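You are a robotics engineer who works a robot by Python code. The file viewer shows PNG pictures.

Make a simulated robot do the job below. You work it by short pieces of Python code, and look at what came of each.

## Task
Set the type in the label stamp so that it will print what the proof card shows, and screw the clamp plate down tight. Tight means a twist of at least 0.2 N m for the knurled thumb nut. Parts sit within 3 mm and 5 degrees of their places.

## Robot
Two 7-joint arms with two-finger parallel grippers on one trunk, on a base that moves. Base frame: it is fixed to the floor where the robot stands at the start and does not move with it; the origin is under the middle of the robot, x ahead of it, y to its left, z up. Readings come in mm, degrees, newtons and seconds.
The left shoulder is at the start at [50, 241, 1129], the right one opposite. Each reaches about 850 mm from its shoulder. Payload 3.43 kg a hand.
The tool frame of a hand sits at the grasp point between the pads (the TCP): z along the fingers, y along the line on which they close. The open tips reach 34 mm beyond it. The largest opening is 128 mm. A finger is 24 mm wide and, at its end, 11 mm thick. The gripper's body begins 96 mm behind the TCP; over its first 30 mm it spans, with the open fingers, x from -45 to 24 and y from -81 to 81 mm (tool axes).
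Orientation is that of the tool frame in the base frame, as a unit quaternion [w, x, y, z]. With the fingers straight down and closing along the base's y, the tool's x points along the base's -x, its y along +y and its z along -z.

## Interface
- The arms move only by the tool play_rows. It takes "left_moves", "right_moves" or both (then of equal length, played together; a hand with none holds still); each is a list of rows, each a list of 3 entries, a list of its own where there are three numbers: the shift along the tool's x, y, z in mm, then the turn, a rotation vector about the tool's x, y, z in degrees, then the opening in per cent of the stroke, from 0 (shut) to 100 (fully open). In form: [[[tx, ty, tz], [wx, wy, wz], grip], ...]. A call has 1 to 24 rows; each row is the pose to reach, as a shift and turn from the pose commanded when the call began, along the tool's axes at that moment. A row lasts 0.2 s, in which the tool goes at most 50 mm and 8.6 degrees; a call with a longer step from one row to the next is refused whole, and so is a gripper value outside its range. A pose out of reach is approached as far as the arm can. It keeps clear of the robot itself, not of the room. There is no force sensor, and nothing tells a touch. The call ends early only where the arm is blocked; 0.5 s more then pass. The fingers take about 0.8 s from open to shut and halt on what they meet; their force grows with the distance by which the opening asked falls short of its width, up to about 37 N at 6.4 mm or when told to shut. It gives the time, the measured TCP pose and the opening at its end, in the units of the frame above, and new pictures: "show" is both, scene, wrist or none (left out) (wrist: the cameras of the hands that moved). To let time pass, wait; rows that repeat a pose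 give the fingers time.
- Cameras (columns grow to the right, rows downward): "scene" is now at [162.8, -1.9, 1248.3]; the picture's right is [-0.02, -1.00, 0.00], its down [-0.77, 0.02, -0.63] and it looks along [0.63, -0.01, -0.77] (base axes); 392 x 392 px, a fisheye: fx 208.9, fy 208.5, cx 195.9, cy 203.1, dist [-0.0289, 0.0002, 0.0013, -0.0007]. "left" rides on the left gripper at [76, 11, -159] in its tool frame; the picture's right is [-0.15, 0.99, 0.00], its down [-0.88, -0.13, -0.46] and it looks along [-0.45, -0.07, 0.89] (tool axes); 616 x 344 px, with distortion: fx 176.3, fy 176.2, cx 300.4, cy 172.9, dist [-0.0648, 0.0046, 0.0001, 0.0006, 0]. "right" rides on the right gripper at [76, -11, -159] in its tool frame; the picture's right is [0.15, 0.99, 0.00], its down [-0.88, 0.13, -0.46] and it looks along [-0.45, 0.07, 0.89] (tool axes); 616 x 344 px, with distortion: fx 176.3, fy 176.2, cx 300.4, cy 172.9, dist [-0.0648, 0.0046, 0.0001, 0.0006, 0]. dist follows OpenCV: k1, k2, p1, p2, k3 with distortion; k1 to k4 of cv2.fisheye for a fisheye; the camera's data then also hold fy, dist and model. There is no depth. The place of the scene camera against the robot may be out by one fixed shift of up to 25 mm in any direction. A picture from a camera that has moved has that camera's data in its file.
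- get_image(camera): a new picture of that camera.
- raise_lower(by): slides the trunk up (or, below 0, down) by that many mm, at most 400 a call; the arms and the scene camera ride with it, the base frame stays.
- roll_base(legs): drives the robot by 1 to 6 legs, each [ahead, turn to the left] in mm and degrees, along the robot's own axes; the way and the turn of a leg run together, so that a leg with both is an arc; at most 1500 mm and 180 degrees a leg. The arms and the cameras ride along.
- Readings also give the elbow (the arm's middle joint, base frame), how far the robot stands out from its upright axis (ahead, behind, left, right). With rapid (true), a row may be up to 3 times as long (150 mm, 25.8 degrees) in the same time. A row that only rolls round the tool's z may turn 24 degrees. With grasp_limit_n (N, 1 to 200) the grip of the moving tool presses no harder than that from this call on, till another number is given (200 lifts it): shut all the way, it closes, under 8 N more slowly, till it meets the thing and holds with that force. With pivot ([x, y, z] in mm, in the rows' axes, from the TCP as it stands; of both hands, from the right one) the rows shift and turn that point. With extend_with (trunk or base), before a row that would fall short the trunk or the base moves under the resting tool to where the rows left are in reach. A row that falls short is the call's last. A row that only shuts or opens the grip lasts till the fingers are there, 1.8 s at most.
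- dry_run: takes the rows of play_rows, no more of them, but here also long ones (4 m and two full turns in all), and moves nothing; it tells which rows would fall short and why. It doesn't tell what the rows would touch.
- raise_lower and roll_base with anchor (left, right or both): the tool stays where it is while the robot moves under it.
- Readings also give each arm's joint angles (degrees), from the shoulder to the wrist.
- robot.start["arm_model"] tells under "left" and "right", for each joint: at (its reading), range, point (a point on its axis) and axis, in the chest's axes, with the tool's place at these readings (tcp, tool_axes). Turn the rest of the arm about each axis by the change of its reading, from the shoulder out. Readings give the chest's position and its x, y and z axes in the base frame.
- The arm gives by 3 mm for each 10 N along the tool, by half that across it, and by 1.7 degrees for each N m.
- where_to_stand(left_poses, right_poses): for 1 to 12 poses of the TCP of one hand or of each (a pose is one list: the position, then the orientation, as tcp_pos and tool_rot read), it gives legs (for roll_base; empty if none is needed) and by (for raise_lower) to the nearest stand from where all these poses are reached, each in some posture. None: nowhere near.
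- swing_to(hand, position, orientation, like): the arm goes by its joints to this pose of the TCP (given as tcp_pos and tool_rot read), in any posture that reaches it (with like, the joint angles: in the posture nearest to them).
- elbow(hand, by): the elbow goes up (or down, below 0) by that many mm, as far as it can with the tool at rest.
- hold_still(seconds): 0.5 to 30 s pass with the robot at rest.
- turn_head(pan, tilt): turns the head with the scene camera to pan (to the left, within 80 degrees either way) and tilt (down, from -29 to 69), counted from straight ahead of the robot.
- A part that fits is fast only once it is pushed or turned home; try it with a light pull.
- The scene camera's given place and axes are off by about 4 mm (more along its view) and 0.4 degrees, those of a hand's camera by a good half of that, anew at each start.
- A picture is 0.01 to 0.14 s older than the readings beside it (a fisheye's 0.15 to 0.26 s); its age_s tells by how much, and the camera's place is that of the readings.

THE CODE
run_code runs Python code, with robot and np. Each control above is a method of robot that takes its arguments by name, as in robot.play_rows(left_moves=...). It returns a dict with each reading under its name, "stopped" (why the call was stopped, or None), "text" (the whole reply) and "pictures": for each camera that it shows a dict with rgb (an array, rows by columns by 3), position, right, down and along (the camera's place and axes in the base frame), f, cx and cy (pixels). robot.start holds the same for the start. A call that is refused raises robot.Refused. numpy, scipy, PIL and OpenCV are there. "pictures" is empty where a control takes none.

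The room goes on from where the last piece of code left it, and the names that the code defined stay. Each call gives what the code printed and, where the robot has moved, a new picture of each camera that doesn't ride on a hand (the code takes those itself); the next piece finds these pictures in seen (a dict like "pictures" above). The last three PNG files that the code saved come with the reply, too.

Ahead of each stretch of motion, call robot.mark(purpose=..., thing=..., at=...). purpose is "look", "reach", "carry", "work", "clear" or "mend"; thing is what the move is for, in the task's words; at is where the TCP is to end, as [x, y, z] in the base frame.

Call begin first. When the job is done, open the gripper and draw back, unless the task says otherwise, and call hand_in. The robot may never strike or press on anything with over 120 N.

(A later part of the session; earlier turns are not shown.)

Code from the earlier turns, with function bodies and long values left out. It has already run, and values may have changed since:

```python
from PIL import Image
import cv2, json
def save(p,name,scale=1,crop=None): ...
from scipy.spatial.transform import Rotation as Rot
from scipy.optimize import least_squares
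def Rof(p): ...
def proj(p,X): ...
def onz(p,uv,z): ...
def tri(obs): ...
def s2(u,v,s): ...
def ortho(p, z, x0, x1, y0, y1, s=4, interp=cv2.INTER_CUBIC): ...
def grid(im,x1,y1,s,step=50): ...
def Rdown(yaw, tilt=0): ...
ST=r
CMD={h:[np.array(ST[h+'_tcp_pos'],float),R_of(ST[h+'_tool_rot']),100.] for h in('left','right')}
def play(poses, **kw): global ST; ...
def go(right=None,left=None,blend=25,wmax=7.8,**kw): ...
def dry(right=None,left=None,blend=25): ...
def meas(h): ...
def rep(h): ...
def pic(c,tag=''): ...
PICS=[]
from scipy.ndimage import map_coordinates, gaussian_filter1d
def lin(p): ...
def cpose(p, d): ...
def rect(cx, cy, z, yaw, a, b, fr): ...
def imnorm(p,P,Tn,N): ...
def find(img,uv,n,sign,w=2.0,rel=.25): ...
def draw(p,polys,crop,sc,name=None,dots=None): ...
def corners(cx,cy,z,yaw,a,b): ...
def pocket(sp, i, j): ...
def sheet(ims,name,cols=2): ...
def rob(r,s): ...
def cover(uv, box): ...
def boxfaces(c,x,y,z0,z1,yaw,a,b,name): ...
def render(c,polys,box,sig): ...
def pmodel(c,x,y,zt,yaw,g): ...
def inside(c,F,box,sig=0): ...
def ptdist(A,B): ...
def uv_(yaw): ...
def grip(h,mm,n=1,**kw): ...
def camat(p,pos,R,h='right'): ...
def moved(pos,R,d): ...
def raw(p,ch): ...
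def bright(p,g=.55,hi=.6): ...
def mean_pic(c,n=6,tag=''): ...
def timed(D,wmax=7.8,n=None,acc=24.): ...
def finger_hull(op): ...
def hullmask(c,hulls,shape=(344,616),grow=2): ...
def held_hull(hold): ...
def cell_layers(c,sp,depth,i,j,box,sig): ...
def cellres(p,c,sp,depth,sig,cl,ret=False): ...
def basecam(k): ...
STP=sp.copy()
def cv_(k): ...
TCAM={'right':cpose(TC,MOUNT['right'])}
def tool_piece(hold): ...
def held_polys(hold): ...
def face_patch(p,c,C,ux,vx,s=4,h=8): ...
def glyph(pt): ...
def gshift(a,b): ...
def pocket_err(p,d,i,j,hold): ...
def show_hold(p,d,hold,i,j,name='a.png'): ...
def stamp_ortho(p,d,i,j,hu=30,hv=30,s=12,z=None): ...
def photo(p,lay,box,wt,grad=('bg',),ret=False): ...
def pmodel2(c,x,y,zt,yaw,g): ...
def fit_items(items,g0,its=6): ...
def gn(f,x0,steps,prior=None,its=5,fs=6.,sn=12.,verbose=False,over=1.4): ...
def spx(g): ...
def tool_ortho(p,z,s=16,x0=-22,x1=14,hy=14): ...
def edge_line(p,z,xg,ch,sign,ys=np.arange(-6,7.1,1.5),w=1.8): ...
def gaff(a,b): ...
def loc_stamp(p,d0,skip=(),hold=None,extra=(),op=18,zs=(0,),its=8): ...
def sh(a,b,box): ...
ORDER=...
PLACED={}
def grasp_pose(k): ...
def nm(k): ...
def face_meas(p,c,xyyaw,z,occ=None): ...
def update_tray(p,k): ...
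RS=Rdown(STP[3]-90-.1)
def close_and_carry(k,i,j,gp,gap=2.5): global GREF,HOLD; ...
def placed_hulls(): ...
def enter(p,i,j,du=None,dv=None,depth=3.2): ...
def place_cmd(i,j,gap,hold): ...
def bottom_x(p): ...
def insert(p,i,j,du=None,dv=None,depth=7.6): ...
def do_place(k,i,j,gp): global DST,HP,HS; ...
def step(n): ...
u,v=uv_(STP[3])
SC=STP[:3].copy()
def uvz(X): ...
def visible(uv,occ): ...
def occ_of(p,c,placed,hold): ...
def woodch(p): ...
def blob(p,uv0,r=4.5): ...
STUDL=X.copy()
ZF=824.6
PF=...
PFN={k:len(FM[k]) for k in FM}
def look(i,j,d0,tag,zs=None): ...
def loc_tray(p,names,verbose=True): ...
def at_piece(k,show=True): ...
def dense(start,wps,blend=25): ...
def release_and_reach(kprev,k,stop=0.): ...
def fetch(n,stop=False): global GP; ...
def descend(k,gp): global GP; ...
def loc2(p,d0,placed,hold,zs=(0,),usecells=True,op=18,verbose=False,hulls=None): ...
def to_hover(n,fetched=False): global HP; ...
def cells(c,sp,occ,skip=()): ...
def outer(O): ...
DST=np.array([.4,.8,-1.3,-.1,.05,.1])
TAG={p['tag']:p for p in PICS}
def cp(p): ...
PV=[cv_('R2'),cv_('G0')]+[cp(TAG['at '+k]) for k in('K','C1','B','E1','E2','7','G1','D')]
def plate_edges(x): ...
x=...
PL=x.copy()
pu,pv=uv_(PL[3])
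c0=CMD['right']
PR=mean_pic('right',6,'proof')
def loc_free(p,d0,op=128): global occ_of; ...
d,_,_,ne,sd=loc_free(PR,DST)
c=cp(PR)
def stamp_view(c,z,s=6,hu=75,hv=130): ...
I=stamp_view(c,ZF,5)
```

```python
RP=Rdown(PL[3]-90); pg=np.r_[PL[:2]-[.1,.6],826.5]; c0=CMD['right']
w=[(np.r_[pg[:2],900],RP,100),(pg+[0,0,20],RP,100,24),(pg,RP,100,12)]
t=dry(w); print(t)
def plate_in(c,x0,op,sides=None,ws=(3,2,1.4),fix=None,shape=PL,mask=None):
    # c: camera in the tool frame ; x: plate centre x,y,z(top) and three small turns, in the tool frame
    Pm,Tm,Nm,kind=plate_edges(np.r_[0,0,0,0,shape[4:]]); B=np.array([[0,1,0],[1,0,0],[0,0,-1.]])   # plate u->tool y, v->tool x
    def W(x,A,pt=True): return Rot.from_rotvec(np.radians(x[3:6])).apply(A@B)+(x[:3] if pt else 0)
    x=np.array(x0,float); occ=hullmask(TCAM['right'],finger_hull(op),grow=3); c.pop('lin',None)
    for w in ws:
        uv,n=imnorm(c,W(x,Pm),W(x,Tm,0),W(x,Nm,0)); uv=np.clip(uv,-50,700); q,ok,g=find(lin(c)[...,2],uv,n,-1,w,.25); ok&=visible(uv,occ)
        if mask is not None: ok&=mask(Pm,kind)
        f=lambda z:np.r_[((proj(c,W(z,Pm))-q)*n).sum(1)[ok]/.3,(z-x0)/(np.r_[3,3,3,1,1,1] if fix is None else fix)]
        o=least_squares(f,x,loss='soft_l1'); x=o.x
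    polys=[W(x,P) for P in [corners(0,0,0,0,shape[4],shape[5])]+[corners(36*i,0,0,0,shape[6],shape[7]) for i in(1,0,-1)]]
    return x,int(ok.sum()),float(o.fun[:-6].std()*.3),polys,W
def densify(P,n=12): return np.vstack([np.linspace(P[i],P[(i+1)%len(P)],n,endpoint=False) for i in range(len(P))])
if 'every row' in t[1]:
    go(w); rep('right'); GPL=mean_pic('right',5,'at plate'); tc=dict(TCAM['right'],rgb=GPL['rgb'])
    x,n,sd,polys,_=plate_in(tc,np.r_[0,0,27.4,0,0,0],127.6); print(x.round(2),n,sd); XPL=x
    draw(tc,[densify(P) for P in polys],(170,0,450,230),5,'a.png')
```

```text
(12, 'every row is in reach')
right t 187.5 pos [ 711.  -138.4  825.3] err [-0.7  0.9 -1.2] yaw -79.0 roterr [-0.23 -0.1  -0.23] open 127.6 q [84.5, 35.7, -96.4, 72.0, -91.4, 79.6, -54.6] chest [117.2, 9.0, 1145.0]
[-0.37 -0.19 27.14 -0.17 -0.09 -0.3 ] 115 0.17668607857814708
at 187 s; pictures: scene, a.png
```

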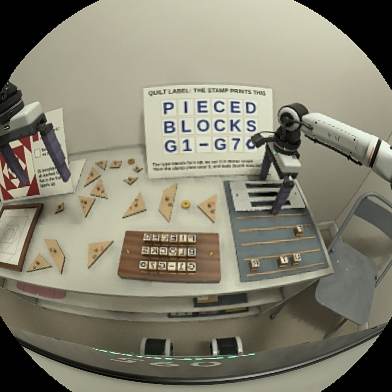

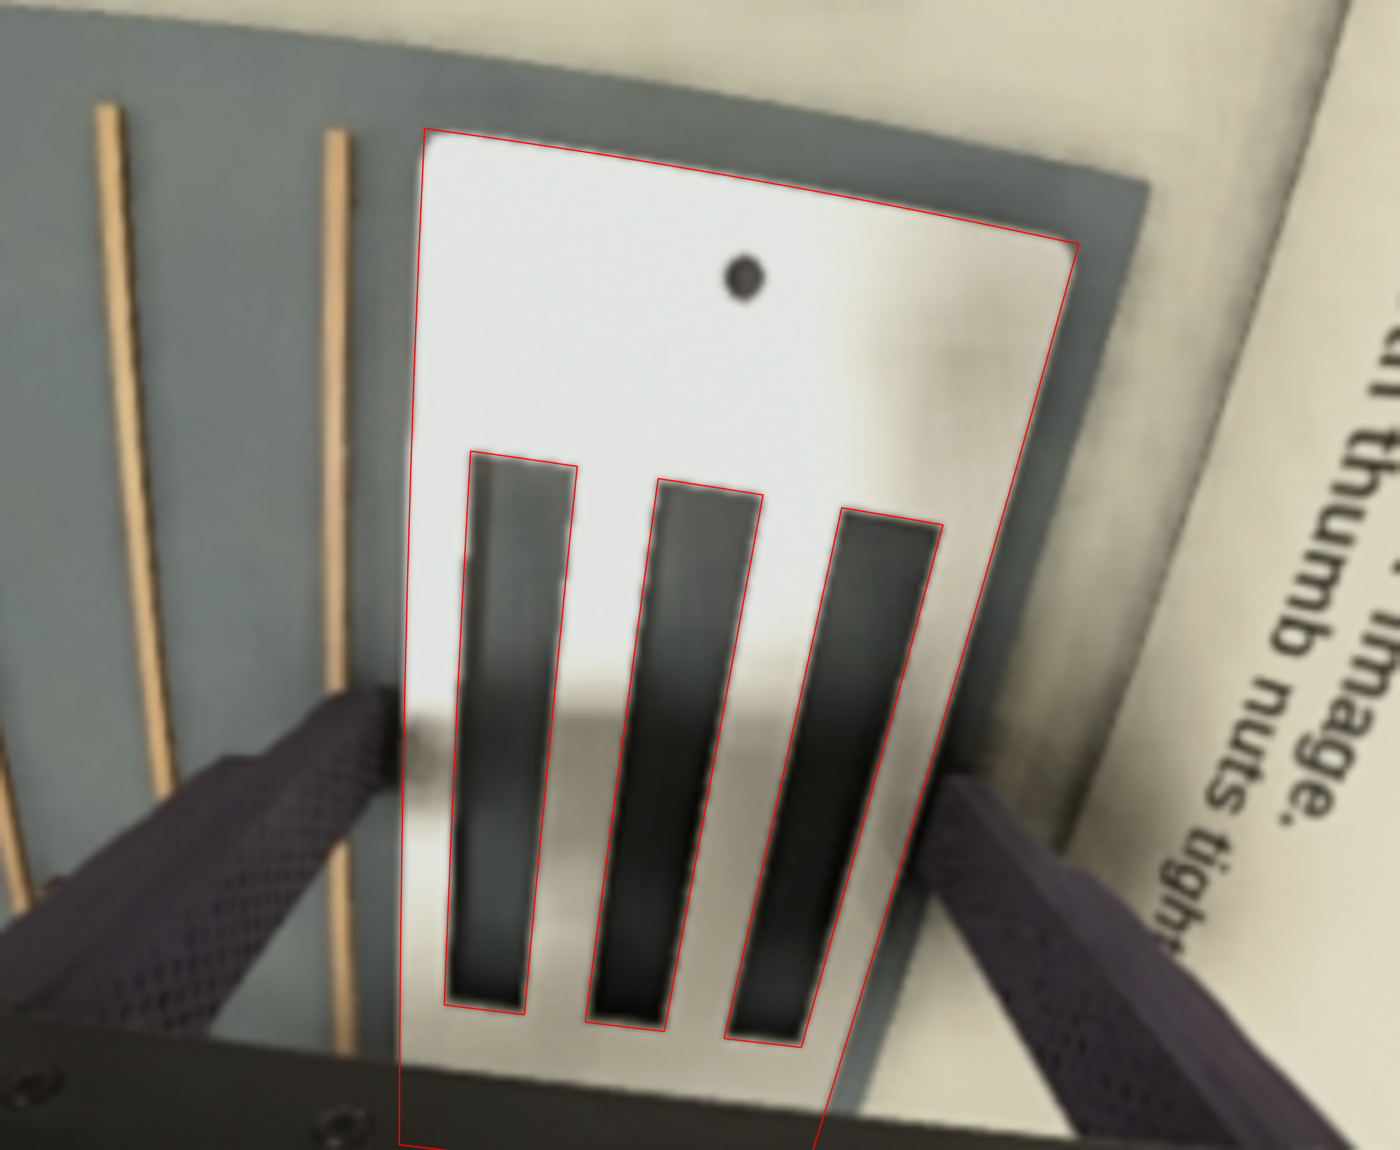

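```python
grip('right',104); rep('right'); c0=CMD['right']
robot.mark(purpose='carry',thing='clamp plate',at=np.r_[SC[:2],842].round(1).tolist())
if 111<ST['right_opening']<118:
    go([(c0[0]+[0,0,22],c0[1],c0[2],12)]); rep('right')
    p=mean_pic('right',5,'plate lifted'); tc=dict(TCAM['right'],rgb=p['rgb'])
    x,n,sd,polys,_=plate_in(tc,XPL,115); print(x.round(2),n,sd); XPL=x
    draw(tc,[densify(P) for P in polys],(170,0,450,230),5,'a.png')
    sheet([draw(mean_pic('scene',4),[],(220,160,320,230),8),draw(mean_pic('left',4),[],(55,155,170,230),7)],'b.png')
```

```text
right t 188.2 pos [ 710.9 -138.5  825.1] err [-0.8  0.8 -1.4] yaw -79.0 roterr [-0.23 -0.1  -0.23] open 114.4 q [84.5, 35.7, -96.5, 72.0, -91.5, 79.6, -54.6] chest [117.1, 8.9, 1145.0]
right t 189.2 pos [ 711.  -139.2  847.3] err [-0.7  0.1 -1.2] yaw -79.0 roterr [-0.23 -0.1  -0.23] open 114.4 q [86.6, 36.3, -95.6, 73.3, -90.6, 82.0, -54.2] chest [117.2, 9.0, 1145.0]
[-0.18 -0.23 27.07  0.07  0.06 -0.29] 113 0.18285947645519798
at 189 s; pictures: scene, a.png, b.png
```

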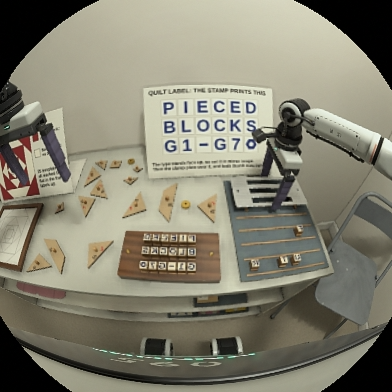

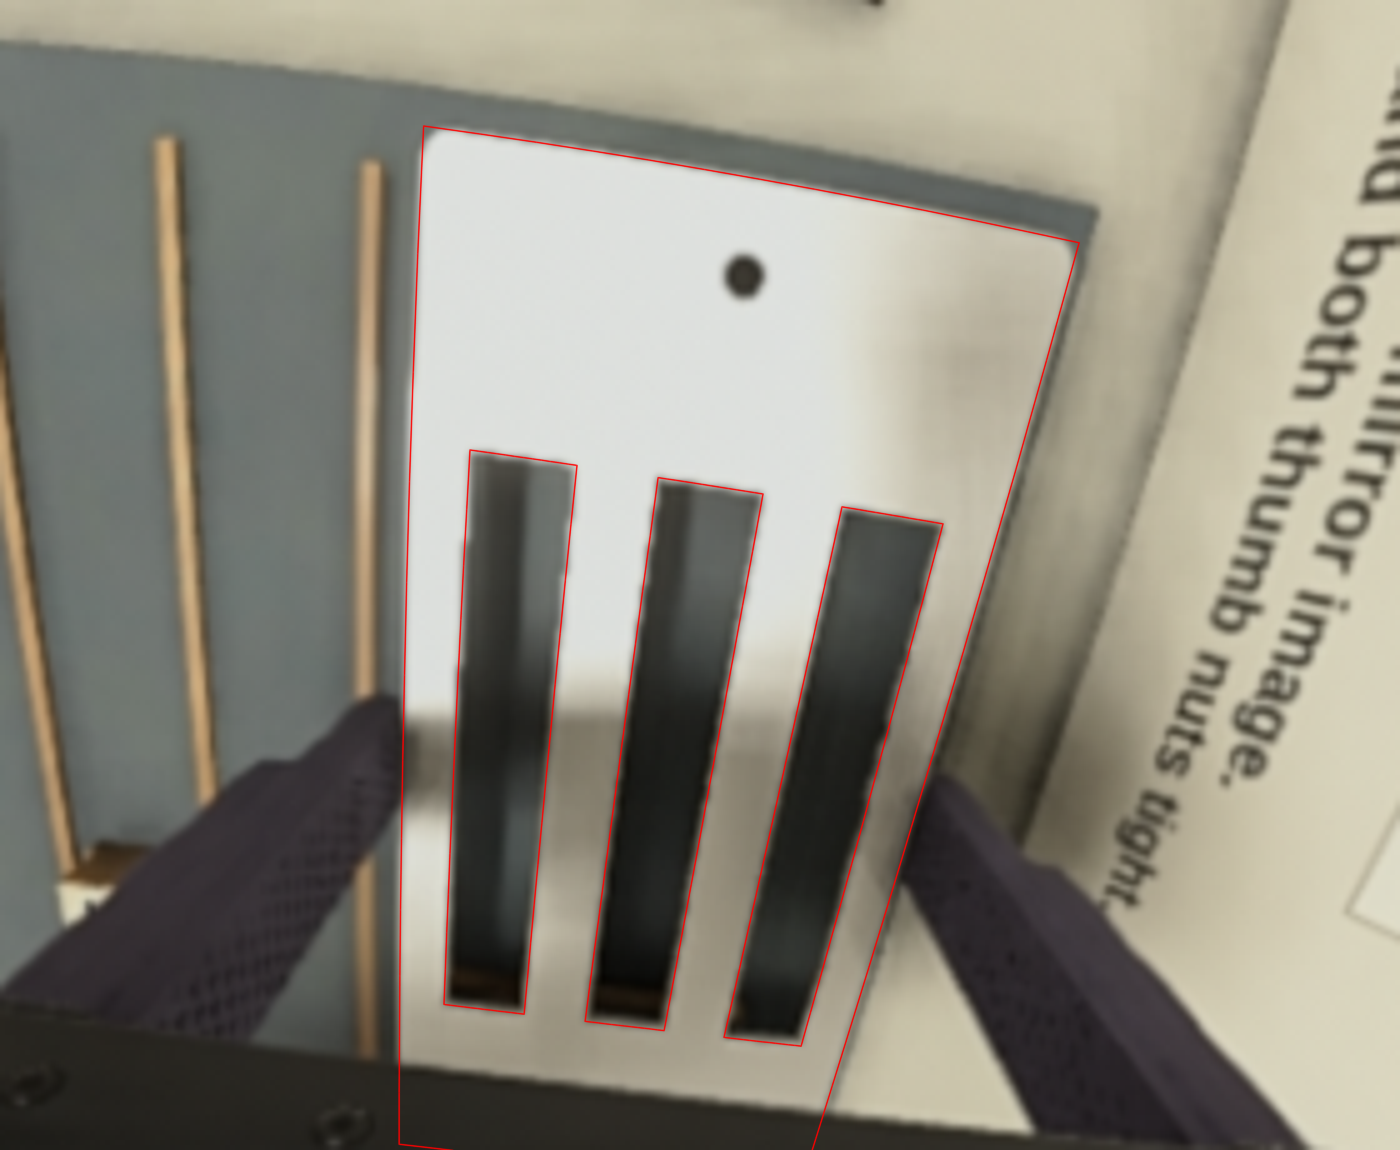

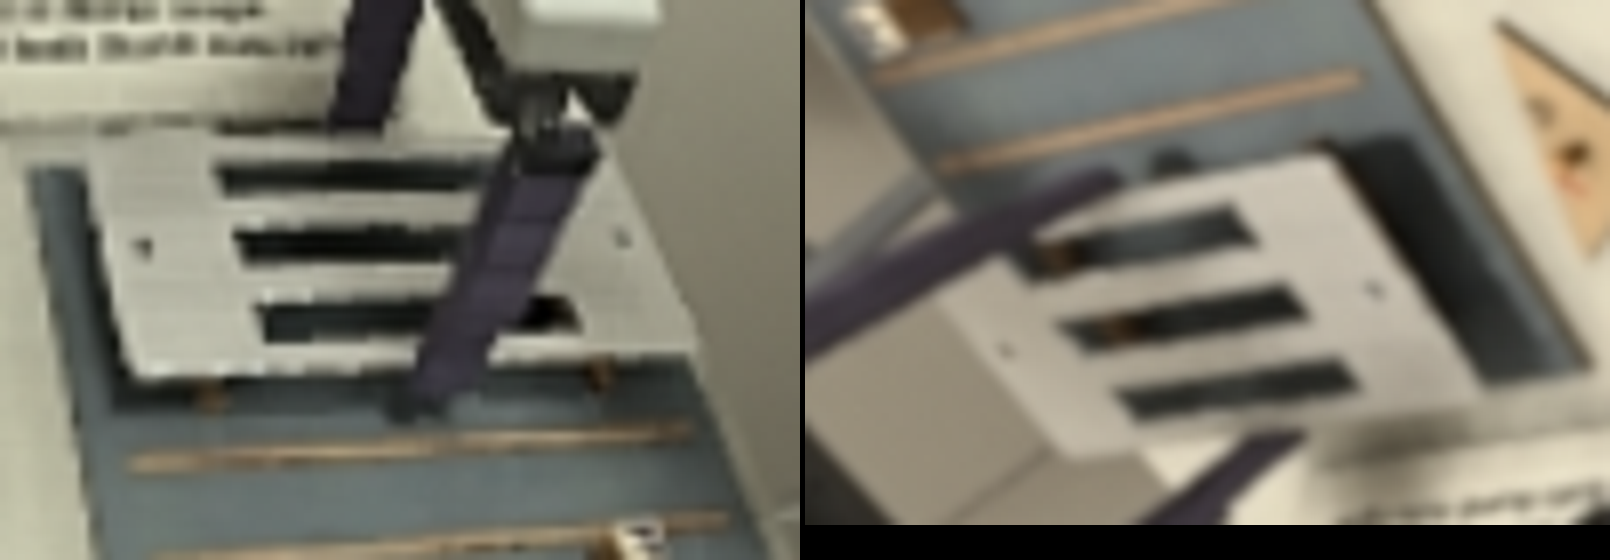

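```python
RPL=Rdown(STP[3]-90+XPL[5]-.05); DST=np.array([.3,.9,-1,-.1,.05,0]); c0=CMD['right']
tp=np.r_[SC[:2],ZF+8.5]-RPL.apply(XPL[:3])-DST[:3]; print(tp)
go([(np.r_[c0[0][:2]-pu[:2]*5,885],c0[1],c0[2],24),(np.r_[tp[:2],885],RPL,c0[2],36),(tp,RPL,c0[2],10)]); rep('right')
HQ=mean_pic('right',6,'plate hover'); tc=dict(TCAM['right'],rgb=HQ['rgb'])
draw(tc,[],(200,0,420,220),7,'a.png');
```

```text
[472.68481192 113.68825419 861.16843435]
right t 192.6 pos [471.9 113.1 860.9] err [-0.8 -0.6 -0.3] yaw -82.6 roterr [ 0.09 -0.08  0.01] open 114.4 q [86.4, 6.5, -95.7, 98.6, -94.5, 84.4, 4.6] chest [117.9, 9.3, 1148.2]
at 193 s; pictures: scene, a.png
```

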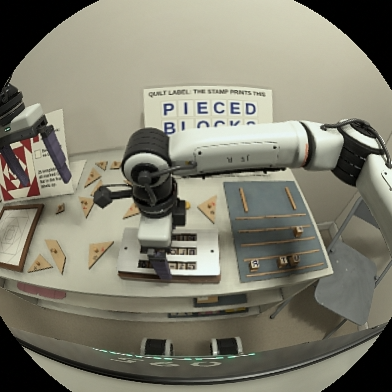

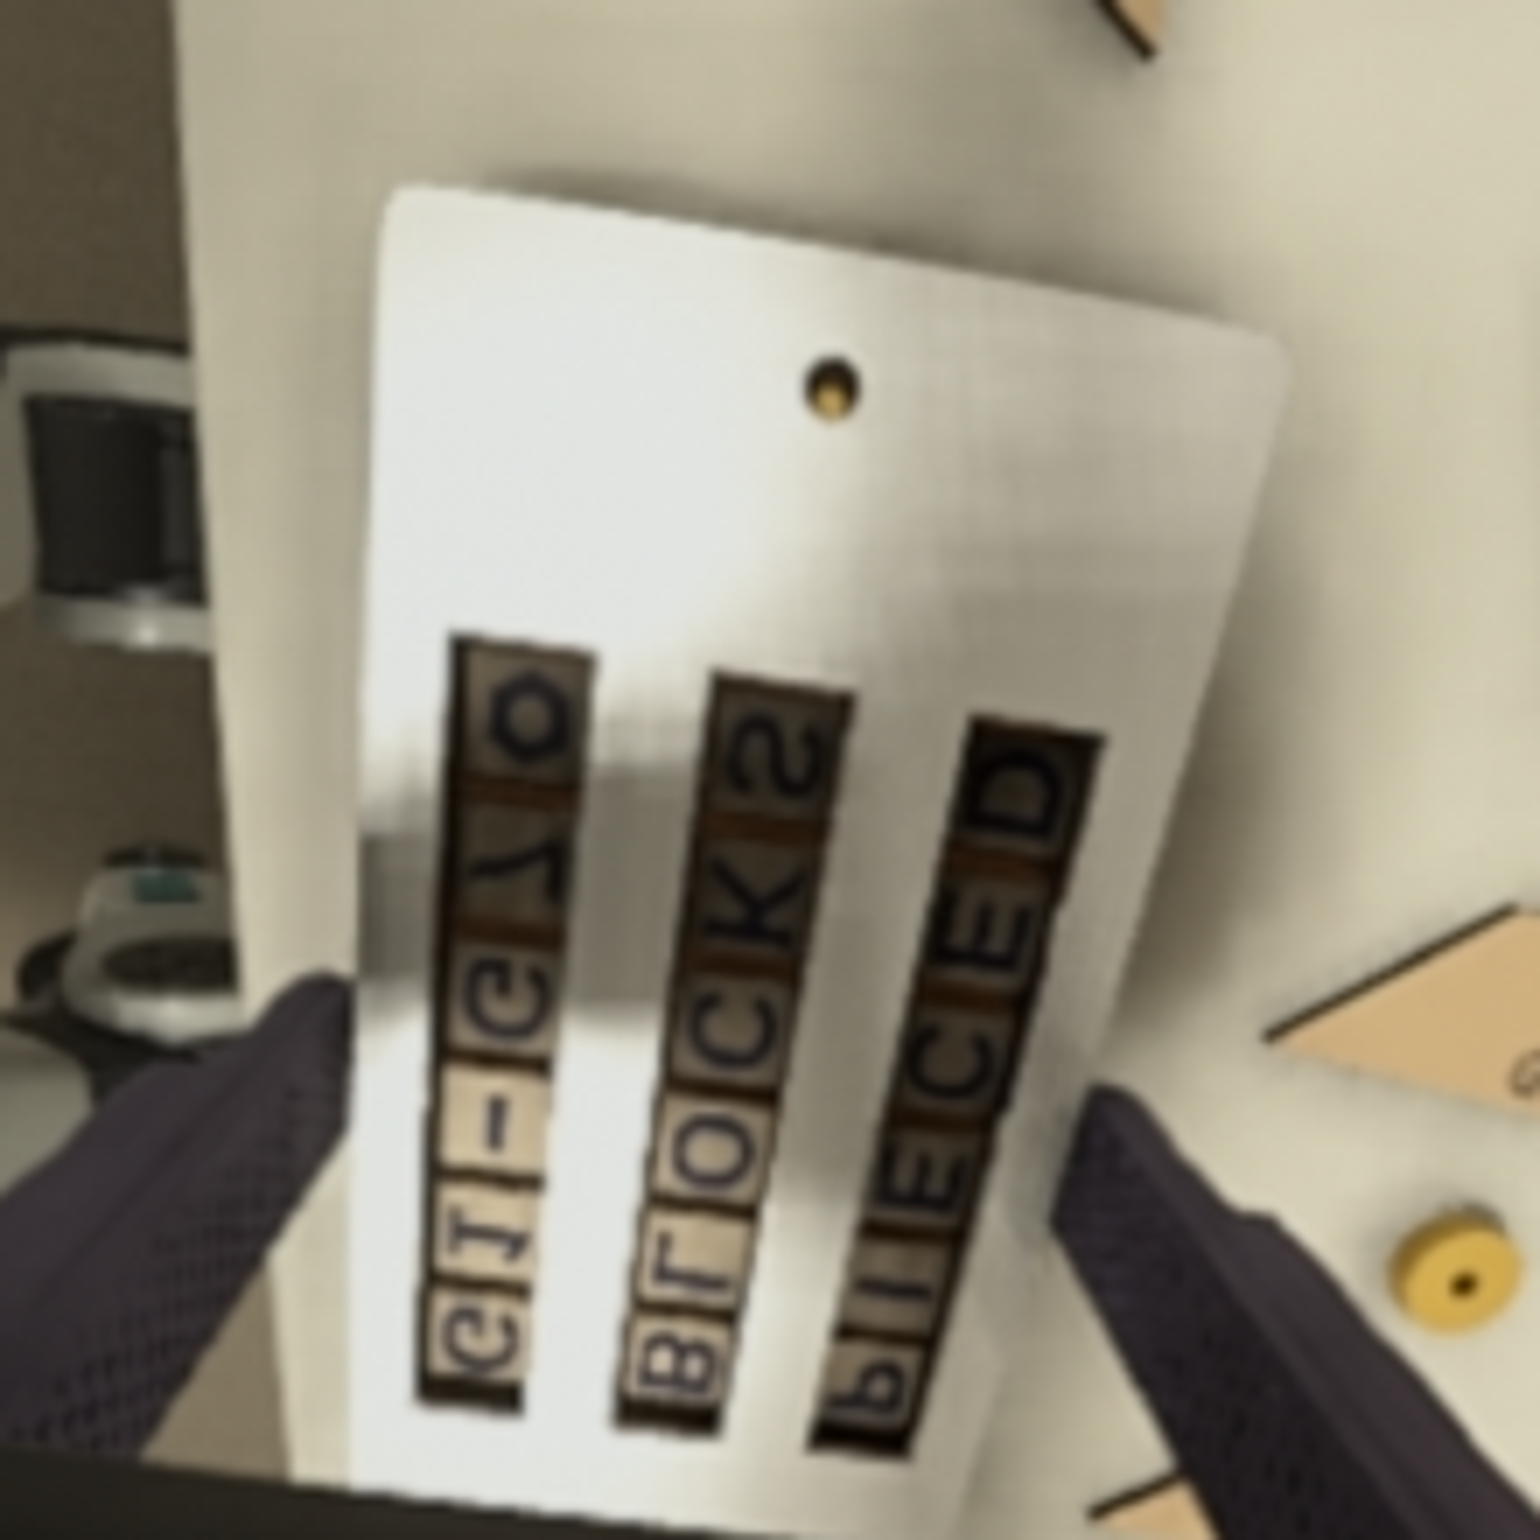

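```python
cPR=cp(PR)
def npatch(p,c,C,h=6.5):
    pt=face_patch(p,c,C,u,v,h=h).astype(np.float32); pt=np.log(np.maximum(pt,4)); return pt-cv2.GaussianBlur(pt,(0,0),14,borderType=cv2.BORDER_REFLECT)
def loc_glyphs(p,d0,names=None,hand='right',verbose=False):
    pos,R=p['cmd'][:2]; d=np.array(d0,float); names=names or [o[0] for o in ORDER]
    for it in range(3):
        c=camat(p,*moved(pos,R,d),hand); O=[]
        for k in names:
            C=np.r_[pocket(STP,*PLACED[k])[:2],ZF]; a=npatch(PR,cPR,C,6.5); b=npatch(p,c,C,8.5)
            r=cv2.matchTemplate(b,a,cv2.TM_CCOEFF_NORMED); iy,ix=np.unravel_index(r.argmax(),r.shape)
            if r.max()<.7 or not(0<iy<r.shape[0]-1 and 0<ix<r.shape[1]-1): continue
            sub=lambda a_,b_,c_:.5*(a_-c_)/(a_-2*b_+c_)
            su=(iy+sub(*r[iy-1:iy+2,ix])-8)/4; sv=(ix+sub(*r[iy,ix-1:ix+2])-8)/4
            O.append((k,C,proj(c,[C+u*su+v*sv])[0],r.max()))
        Cs=np.array([o[1] for o in O]); Q=np.array([o[2] for o in O])
        o=least_squares(lambda x:np.r_[(proj(camat(p,*moved(pos,R,x),hand),Cs)-Q).ravel()/.2,(x-np.r_[d0[:3],-.1,.05,0])/[3,3,3,.1,.1,.5]],d,loss='soft_l1'); d=o.x
    if verbose: print([(a[0],round(float(a[3]),2)) for a in O],(o.fun[:-6]*.2).reshape(-1,2).round(2).tolist())
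    return d,len(O),float(o.fun[:-6].std()*.2)
def plate_state(p,d0,verbose=False):
    global XPL
    tc=dict(TCAM['right'],rgb=p['rgb']); x,n,sd,polys,W=plate_in(tc,XPL,115,mask=lambda P,k:k>=4,fix=np.r_[1,1,.5,.15,.3,1]); XPL=x
    d,ng,sg=loc_glyphs(p,d0,verbose=verbose); pos,R=moved(*p['cmd'][:2],d); p['d']=d
    ends=uvz(pos+R.apply(W(x,np.array([[0,100,0],[0,0,0],[0,-100,0.]]))))
    print('plate in tool',x.round(2),n,round(sd,2),'| d',d.round(2),ng,round(sg,2)); print('left hole, middle, right hole (u,v,z top):',ends.round(2).tolist()); return ends
E=plate_state(HQ,DST,True)
c=cp(HQ); hb=blob(HQ,proj(c,[np.r_[STUDL[:2],822]])[0],3); print('stud tip seen at',uvz(onz(c,hb,822)).round(2))
```

```text
[('P', 0.93), ('I', 0.97), ('E1', 0.93), ('C1', 0.92), ('E2', 0.93), ('B', 0.93), ('L', 0.95), ('O', 0.96), ('G2', 0.97), ('1', 0.97), ('D', 0.9), ('C2', 0.94), ('K', 0.96), ('S', 0.93), ('-', 0.97), ('G1', 0.93), ('7', 0.92), ('hex', 0.92)] [[0.01, -0.02], [-0.28, -0.07], [0.05, 0.02], [0.1, -0.05], [0.1, -0.06], [0.02, -0.05], [0.08, -0.08], [-0.05, 0.06], [0.03, -0.2], [-0.04, 0.01], [-0.02, 0.15], [0.02, 0.07], [-0.05, -0.17], [0.1, 0.02], [-0.01, 0.3], [-0.05, 0.16], [-0.04, 0.05], [-0.06, -0.09]]
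plate in tool [-0.07 -0.25 27.04  0.07  0.07 -0.26] 79 0.2 | d [-0.49  1.15 -1.09 -0.07  0.07  0.2 ] 18 0.1
left hole, middle, right hole (u,v,z top): [[-1.01, 100.44, 26.49], [-0.8, 0.44, 26.47], [-0.58, -99.56, 26.45]]
stud tip seen at [[ 0.25 97.57 15.42]]
at 193 s; pictures: none, as the robot has not moved
```

```python
c0=CMD['right']; lat=u*.9-v*.4; Rn=Rot.from_euler('z',-.12,degrees=True)*c0[1]
play({'right':[(c0[0]+lat+[0,0,z],Rn,c0[2]) for z in(-1,-2,-4,-5.5)]}); rep('right')
HQ2=mean_pic('right',5,'plate 2'); E=plate_state(HQ2,HQ['d'])
draw(dict(TCAM['right'],rgb=HQ2['rgb']),[],(230,20,400,220),6,'a.png');
```

```text
right t 193.7 pos [474.3 113.1 854.3] err [ 0.7 -0.3 -1.4] yaw -82.6 roterr [-0.08 -0.09  0.13] open 114.4 q [85.9, 6.5, -96.2, 98.2, -95.0, 84.0, 4.3] chest [117.9, 9.2, 1148.2]
plate in tool [-3.000e-02 -2.800e-01  2.673e+01  1.000e-01 -1.000e-02 -2.500e-01] 78 0.19 | d [ 0.22  0.82 -0.34 -0.07  0.07  0.32] 18 0.09
left hole, middle, right hole (u,v,z top): [[0.55, 99.65, 21.92], [0.73, -0.35, 22.02], [0.91, -100.35, 22.13]]
at 194 s; pictures: scene, a.png
```

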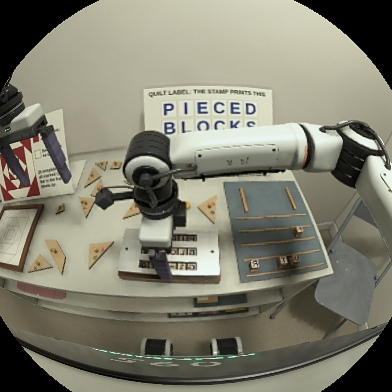

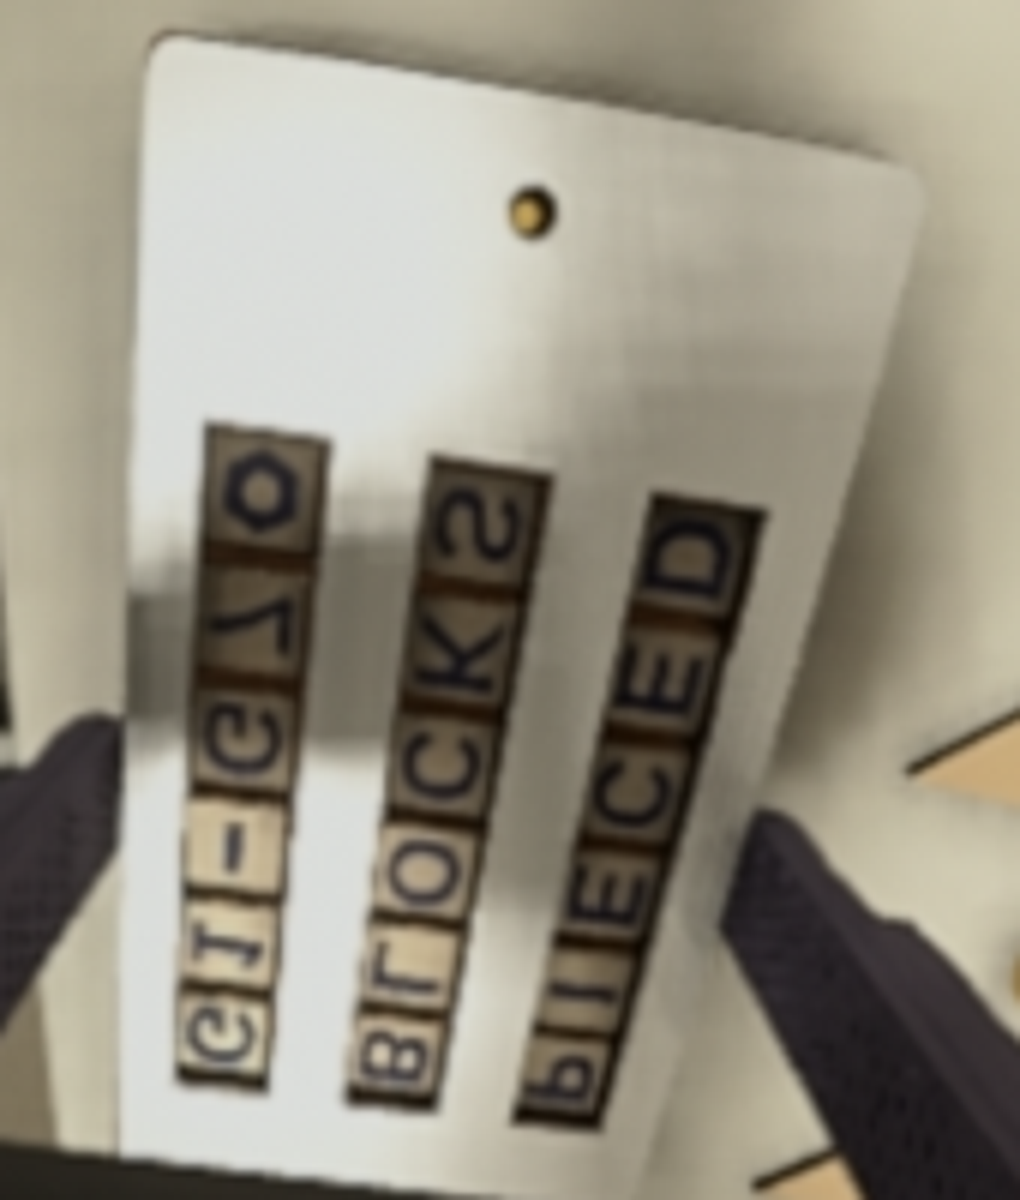

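```python
c0=CMD['right']; lat=-u*.6+v*.35
play({'right':[(c0[0]+lat+[0,0,z],c0[1],c0[2]) for z in(.4,0,-2,-4.5,-6.5)]}); rep('right')
HQ3=mean_pic('right',5,'plate 3')
best=None
for z in(0,2,4,6):
    try:
        r_=loc_glyphs(HQ3,HQ2['d']+[0,0,z,0,0,0])
        if best is None or (r_[1],-r_[2])>(best[1],-best[2]): best=r_
    except Exception as ex: pass
E=plate_state(HQ3,best[0])
draw(dict(TCAM['right'],rgb=HQ3['rgb']),[],(230,20,400,220),6,'a.png');
```

```text
right t 194.9 pos [472.1 114.4 851.7] err [-0.9  0.7  2.5] yaw -82.5 roterr [-0.31 -0.18  0.21] open 114.9 q [85.7, 6.0, -96.6, 97.8, -95.4, 84.0, 4.5] chest [117.5, 9.3, 1148.2]
plate in tool [ 0.15 -0.3  26.14  0.1  -1.44 -0.23] 78 0.23 | d [ 0.27  1.32  2.58 -0.15  0.04  0.39] 18 0.12
left hole, middle, right hole (u,v,z top): [[-0.05, 100.61, 16.27], [0.23, 0.64, 19.02], [0.51, -99.32, 21.77]]
at 195 s; pictures: scene, a.png
```

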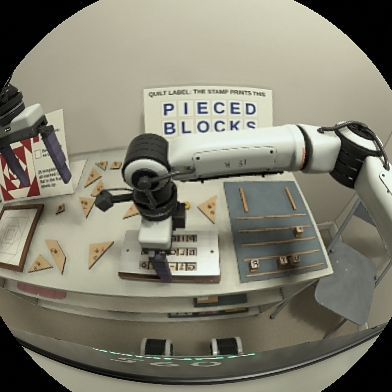

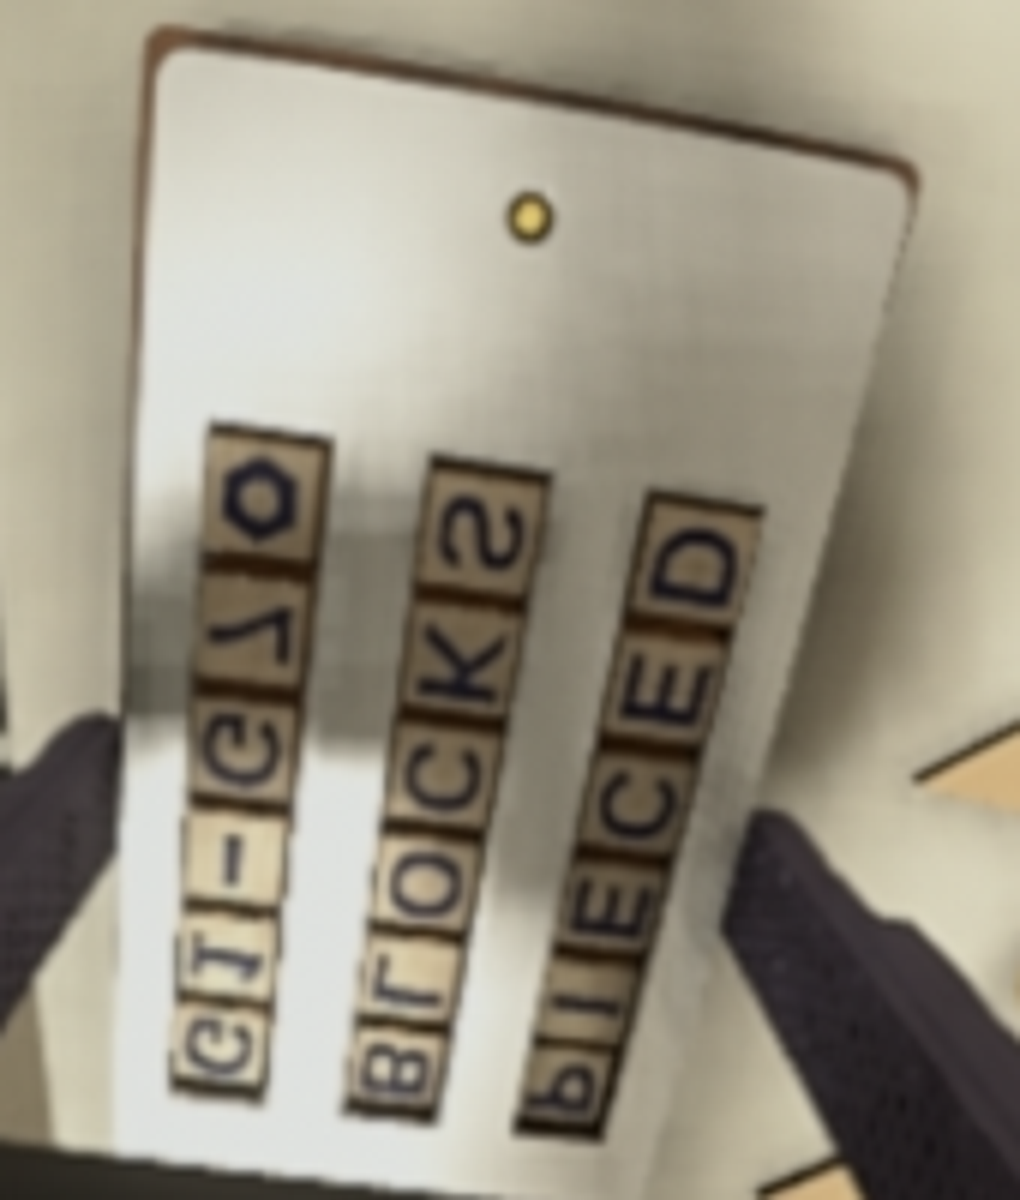

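```python
o_=[]
for k,uvp in(('at K',(112+19.2-.5,180+26.8-.5)),('at 1',(382+40-.5,40+19.5-.5))):
    o_.append((cp(TAG[k]),uvp))
o_.append((cp([p for p in PICS if p['tag']=='hover B'][0]),(200+581/6-.5,1135/6-.5)))
X,e=tri(o_); print('right stud tip',uvz(X).round(2),e)
robot.mark(purpose='mend',thing='clamp plate',at=np.r_[SC[:2],842].round(1).tolist())
c0=CMD['right']; lat=-u*.25-v*.6; Rn=Rot.from_euler('z',-.15,degrees=True)*c0[1]
play({'right':[(c0[0]+[0,0,3],c0[1],c0[2]),(c0[0]+lat+[0,0,3.3],Rn,c0[2])]}); rep('right')
def plate_look(tag,d0,zs=(-4,-2,0,2,4,6)):
    p=mean_pic('right',5,tag); best=None
    for z in zs:
        try:
            r_=loc_glyphs(p,d0+[0,0,z,0,0,0])
            if best is None or (r_[1],-r_[2])>(best[1],-best[2]): best=r_
        except Exception as ex: pass
    E=plate_state(p,best[0]); draw(dict(TCAM['right'],rgb=p['rgb']),[],(230,20,400,220),6,'a.png'); return p,E
HQ4,E=plate_look('plate 4',HQ2['d'])
```

```text
right stud tip [[ -0.4  -98.88  11.43]] [array([-0. , -0.1]), array([0. , 0.1]), array([-0.1,  0. ])]
right t 195.6 pos [471.6 114.2 851.9] err [-1.2  1.1 -0.6] yaw -82.9 roterr [-0.23 -0.26 -0.04] open 114.5 q [85.7, 6.1, -96.6, 98.0, -95.4, 84.0, 5.1] chest [117.8, 9.3, 1148.1]
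plate in tool [ 0.16 -0.23 26.09  0.12 -1.94 -0.31] 78 0.25 | d [-0.17  1.66 -0.69 -0.1   0.04  0.33] 18 0.15
left hole, middle, right hole (u,v,z top): [[-0.38, 100.4, 15.57], [-0.33, 0.46, 19.12], [-0.29, -99.47, 22.66]]
at 196 s; pictures: scene, a.png
```

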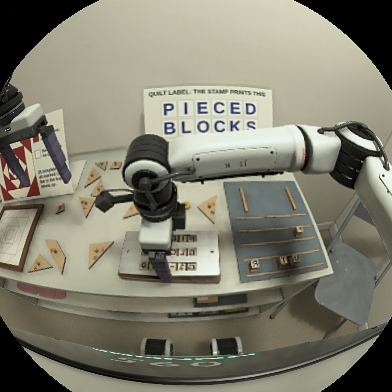

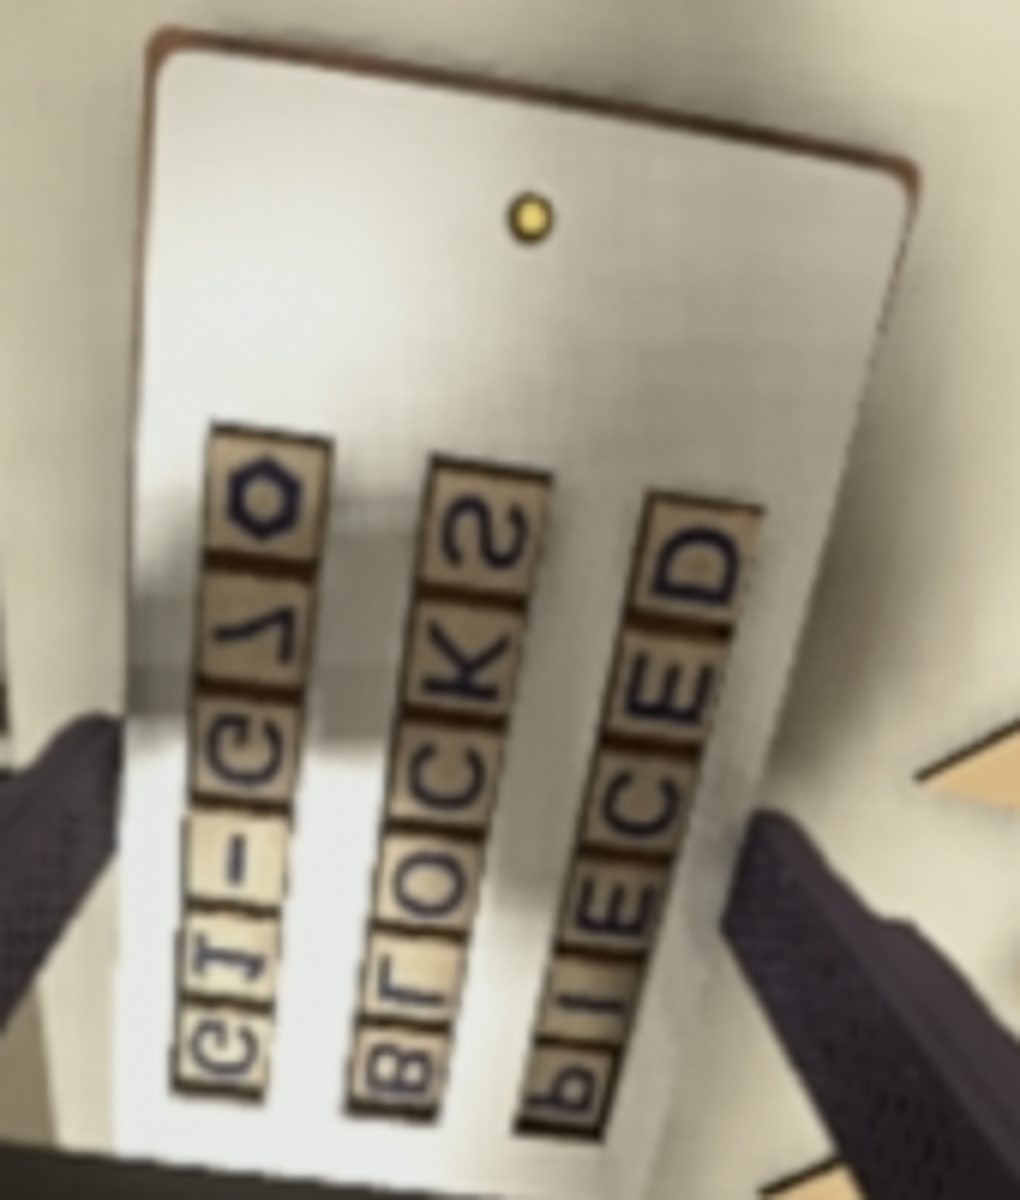

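```python
c0=CMD['right']; lat=u*.1-v*.25
play({'right':[(c0[0]+lat+[0,0,z],c0[1],c0[2]) for z in(-1,-2.5,-4)]}); rep('right')
HQ5,E=plate_look('plate 5',HQ4['d'])
```

```text
right t 196.4 pos [472.5 112.9 848. ] err [-0.5  0.1 -0.5] yaw -83.0 roterr [-0.16 -0.01 -0.13] open 114.5 q [85.3, 6.3, -96.9, 98.0, -95.7, 83.5, 4.9] chest [118.1, 9.4, 1148.1]
plate in tool [ 0.17 -0.35 26.18  0.2  -2.59 -0.42] 74 0.39 | d [-0.06  1.48 -0.61 -0.1   0.06  0.05] 18 0.08
left hole, middle, right hole (u,v,z top): [[-0.03, 99.93, 10.42], [-0.27, 0.04, 15.1], [-0.51, -99.85, 19.78]]
at 196 s; pictures: scene, a.png
```

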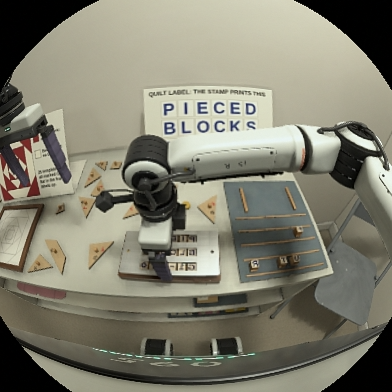

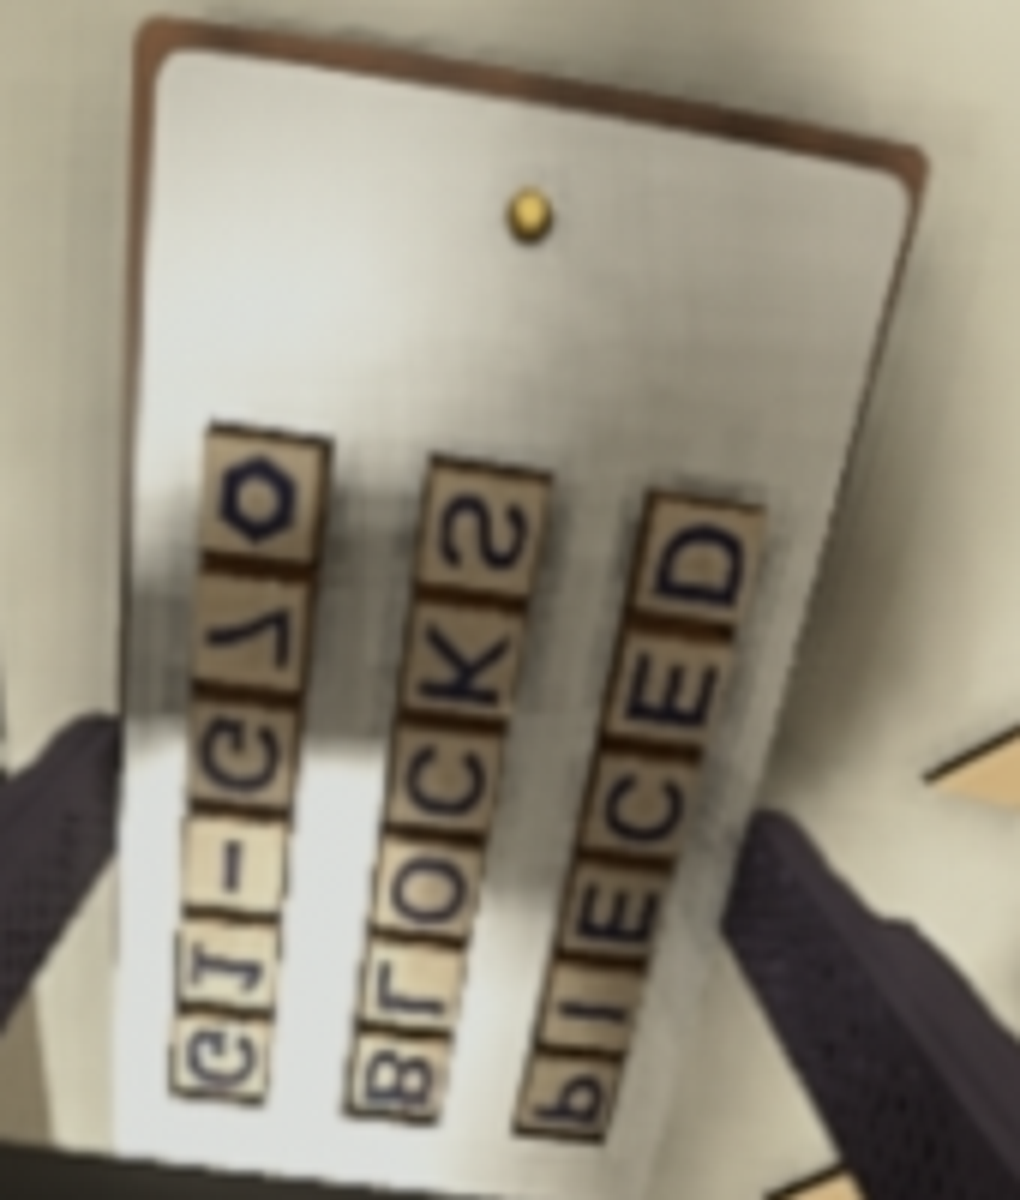

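```python
robot.mark(purpose='carry',thing='clamp plate',at=np.r_[CMD['right'][0][:2],842].round(1).tolist())
c0=CMD['right']; lat=u*.15
play({'right':[(c0[0]+lat+[0,0,z],c0[1],c0[2]) for z in(-1.5,-3.5,-5.2,-6.5)]}); rep('right')
HQ6=mean_pic('right',5,'plate 6'); d,n,s=max((loc_glyphs(HQ6,HQ5['d']+[0,0,z,0,0,0]) for z in(0,2)),key=lambda r:(r[1],-r[2])); HQ6['d']=d; print(d.round(2),n,s)
sheet([draw(HQ5,[],(230,20,400,220),4),draw(HQ6,[],(230,20,400,220),4)],'a.png')
sheet([draw(mean_pic('scene',5),[],(110,215,230,290),10)],'b.png',1)
```

```text
right t 197.4 pos [472.7 112.6 842.3] err [-0.4 -0.2  0.3] yaw -82.9 roterr [ 0.18 -0.31  0.03] open 114.5 q [84.7, 6.6, -97.3, 98.2, -96.7, 82.7, 4.9] chest [117.8, 9.3, 1148.2]
[0.19 1.37 0.19 0.01 0.05 0.07] 18 0.09928085527959606
at 197 s; pictures: scene, a.png, b.png
```

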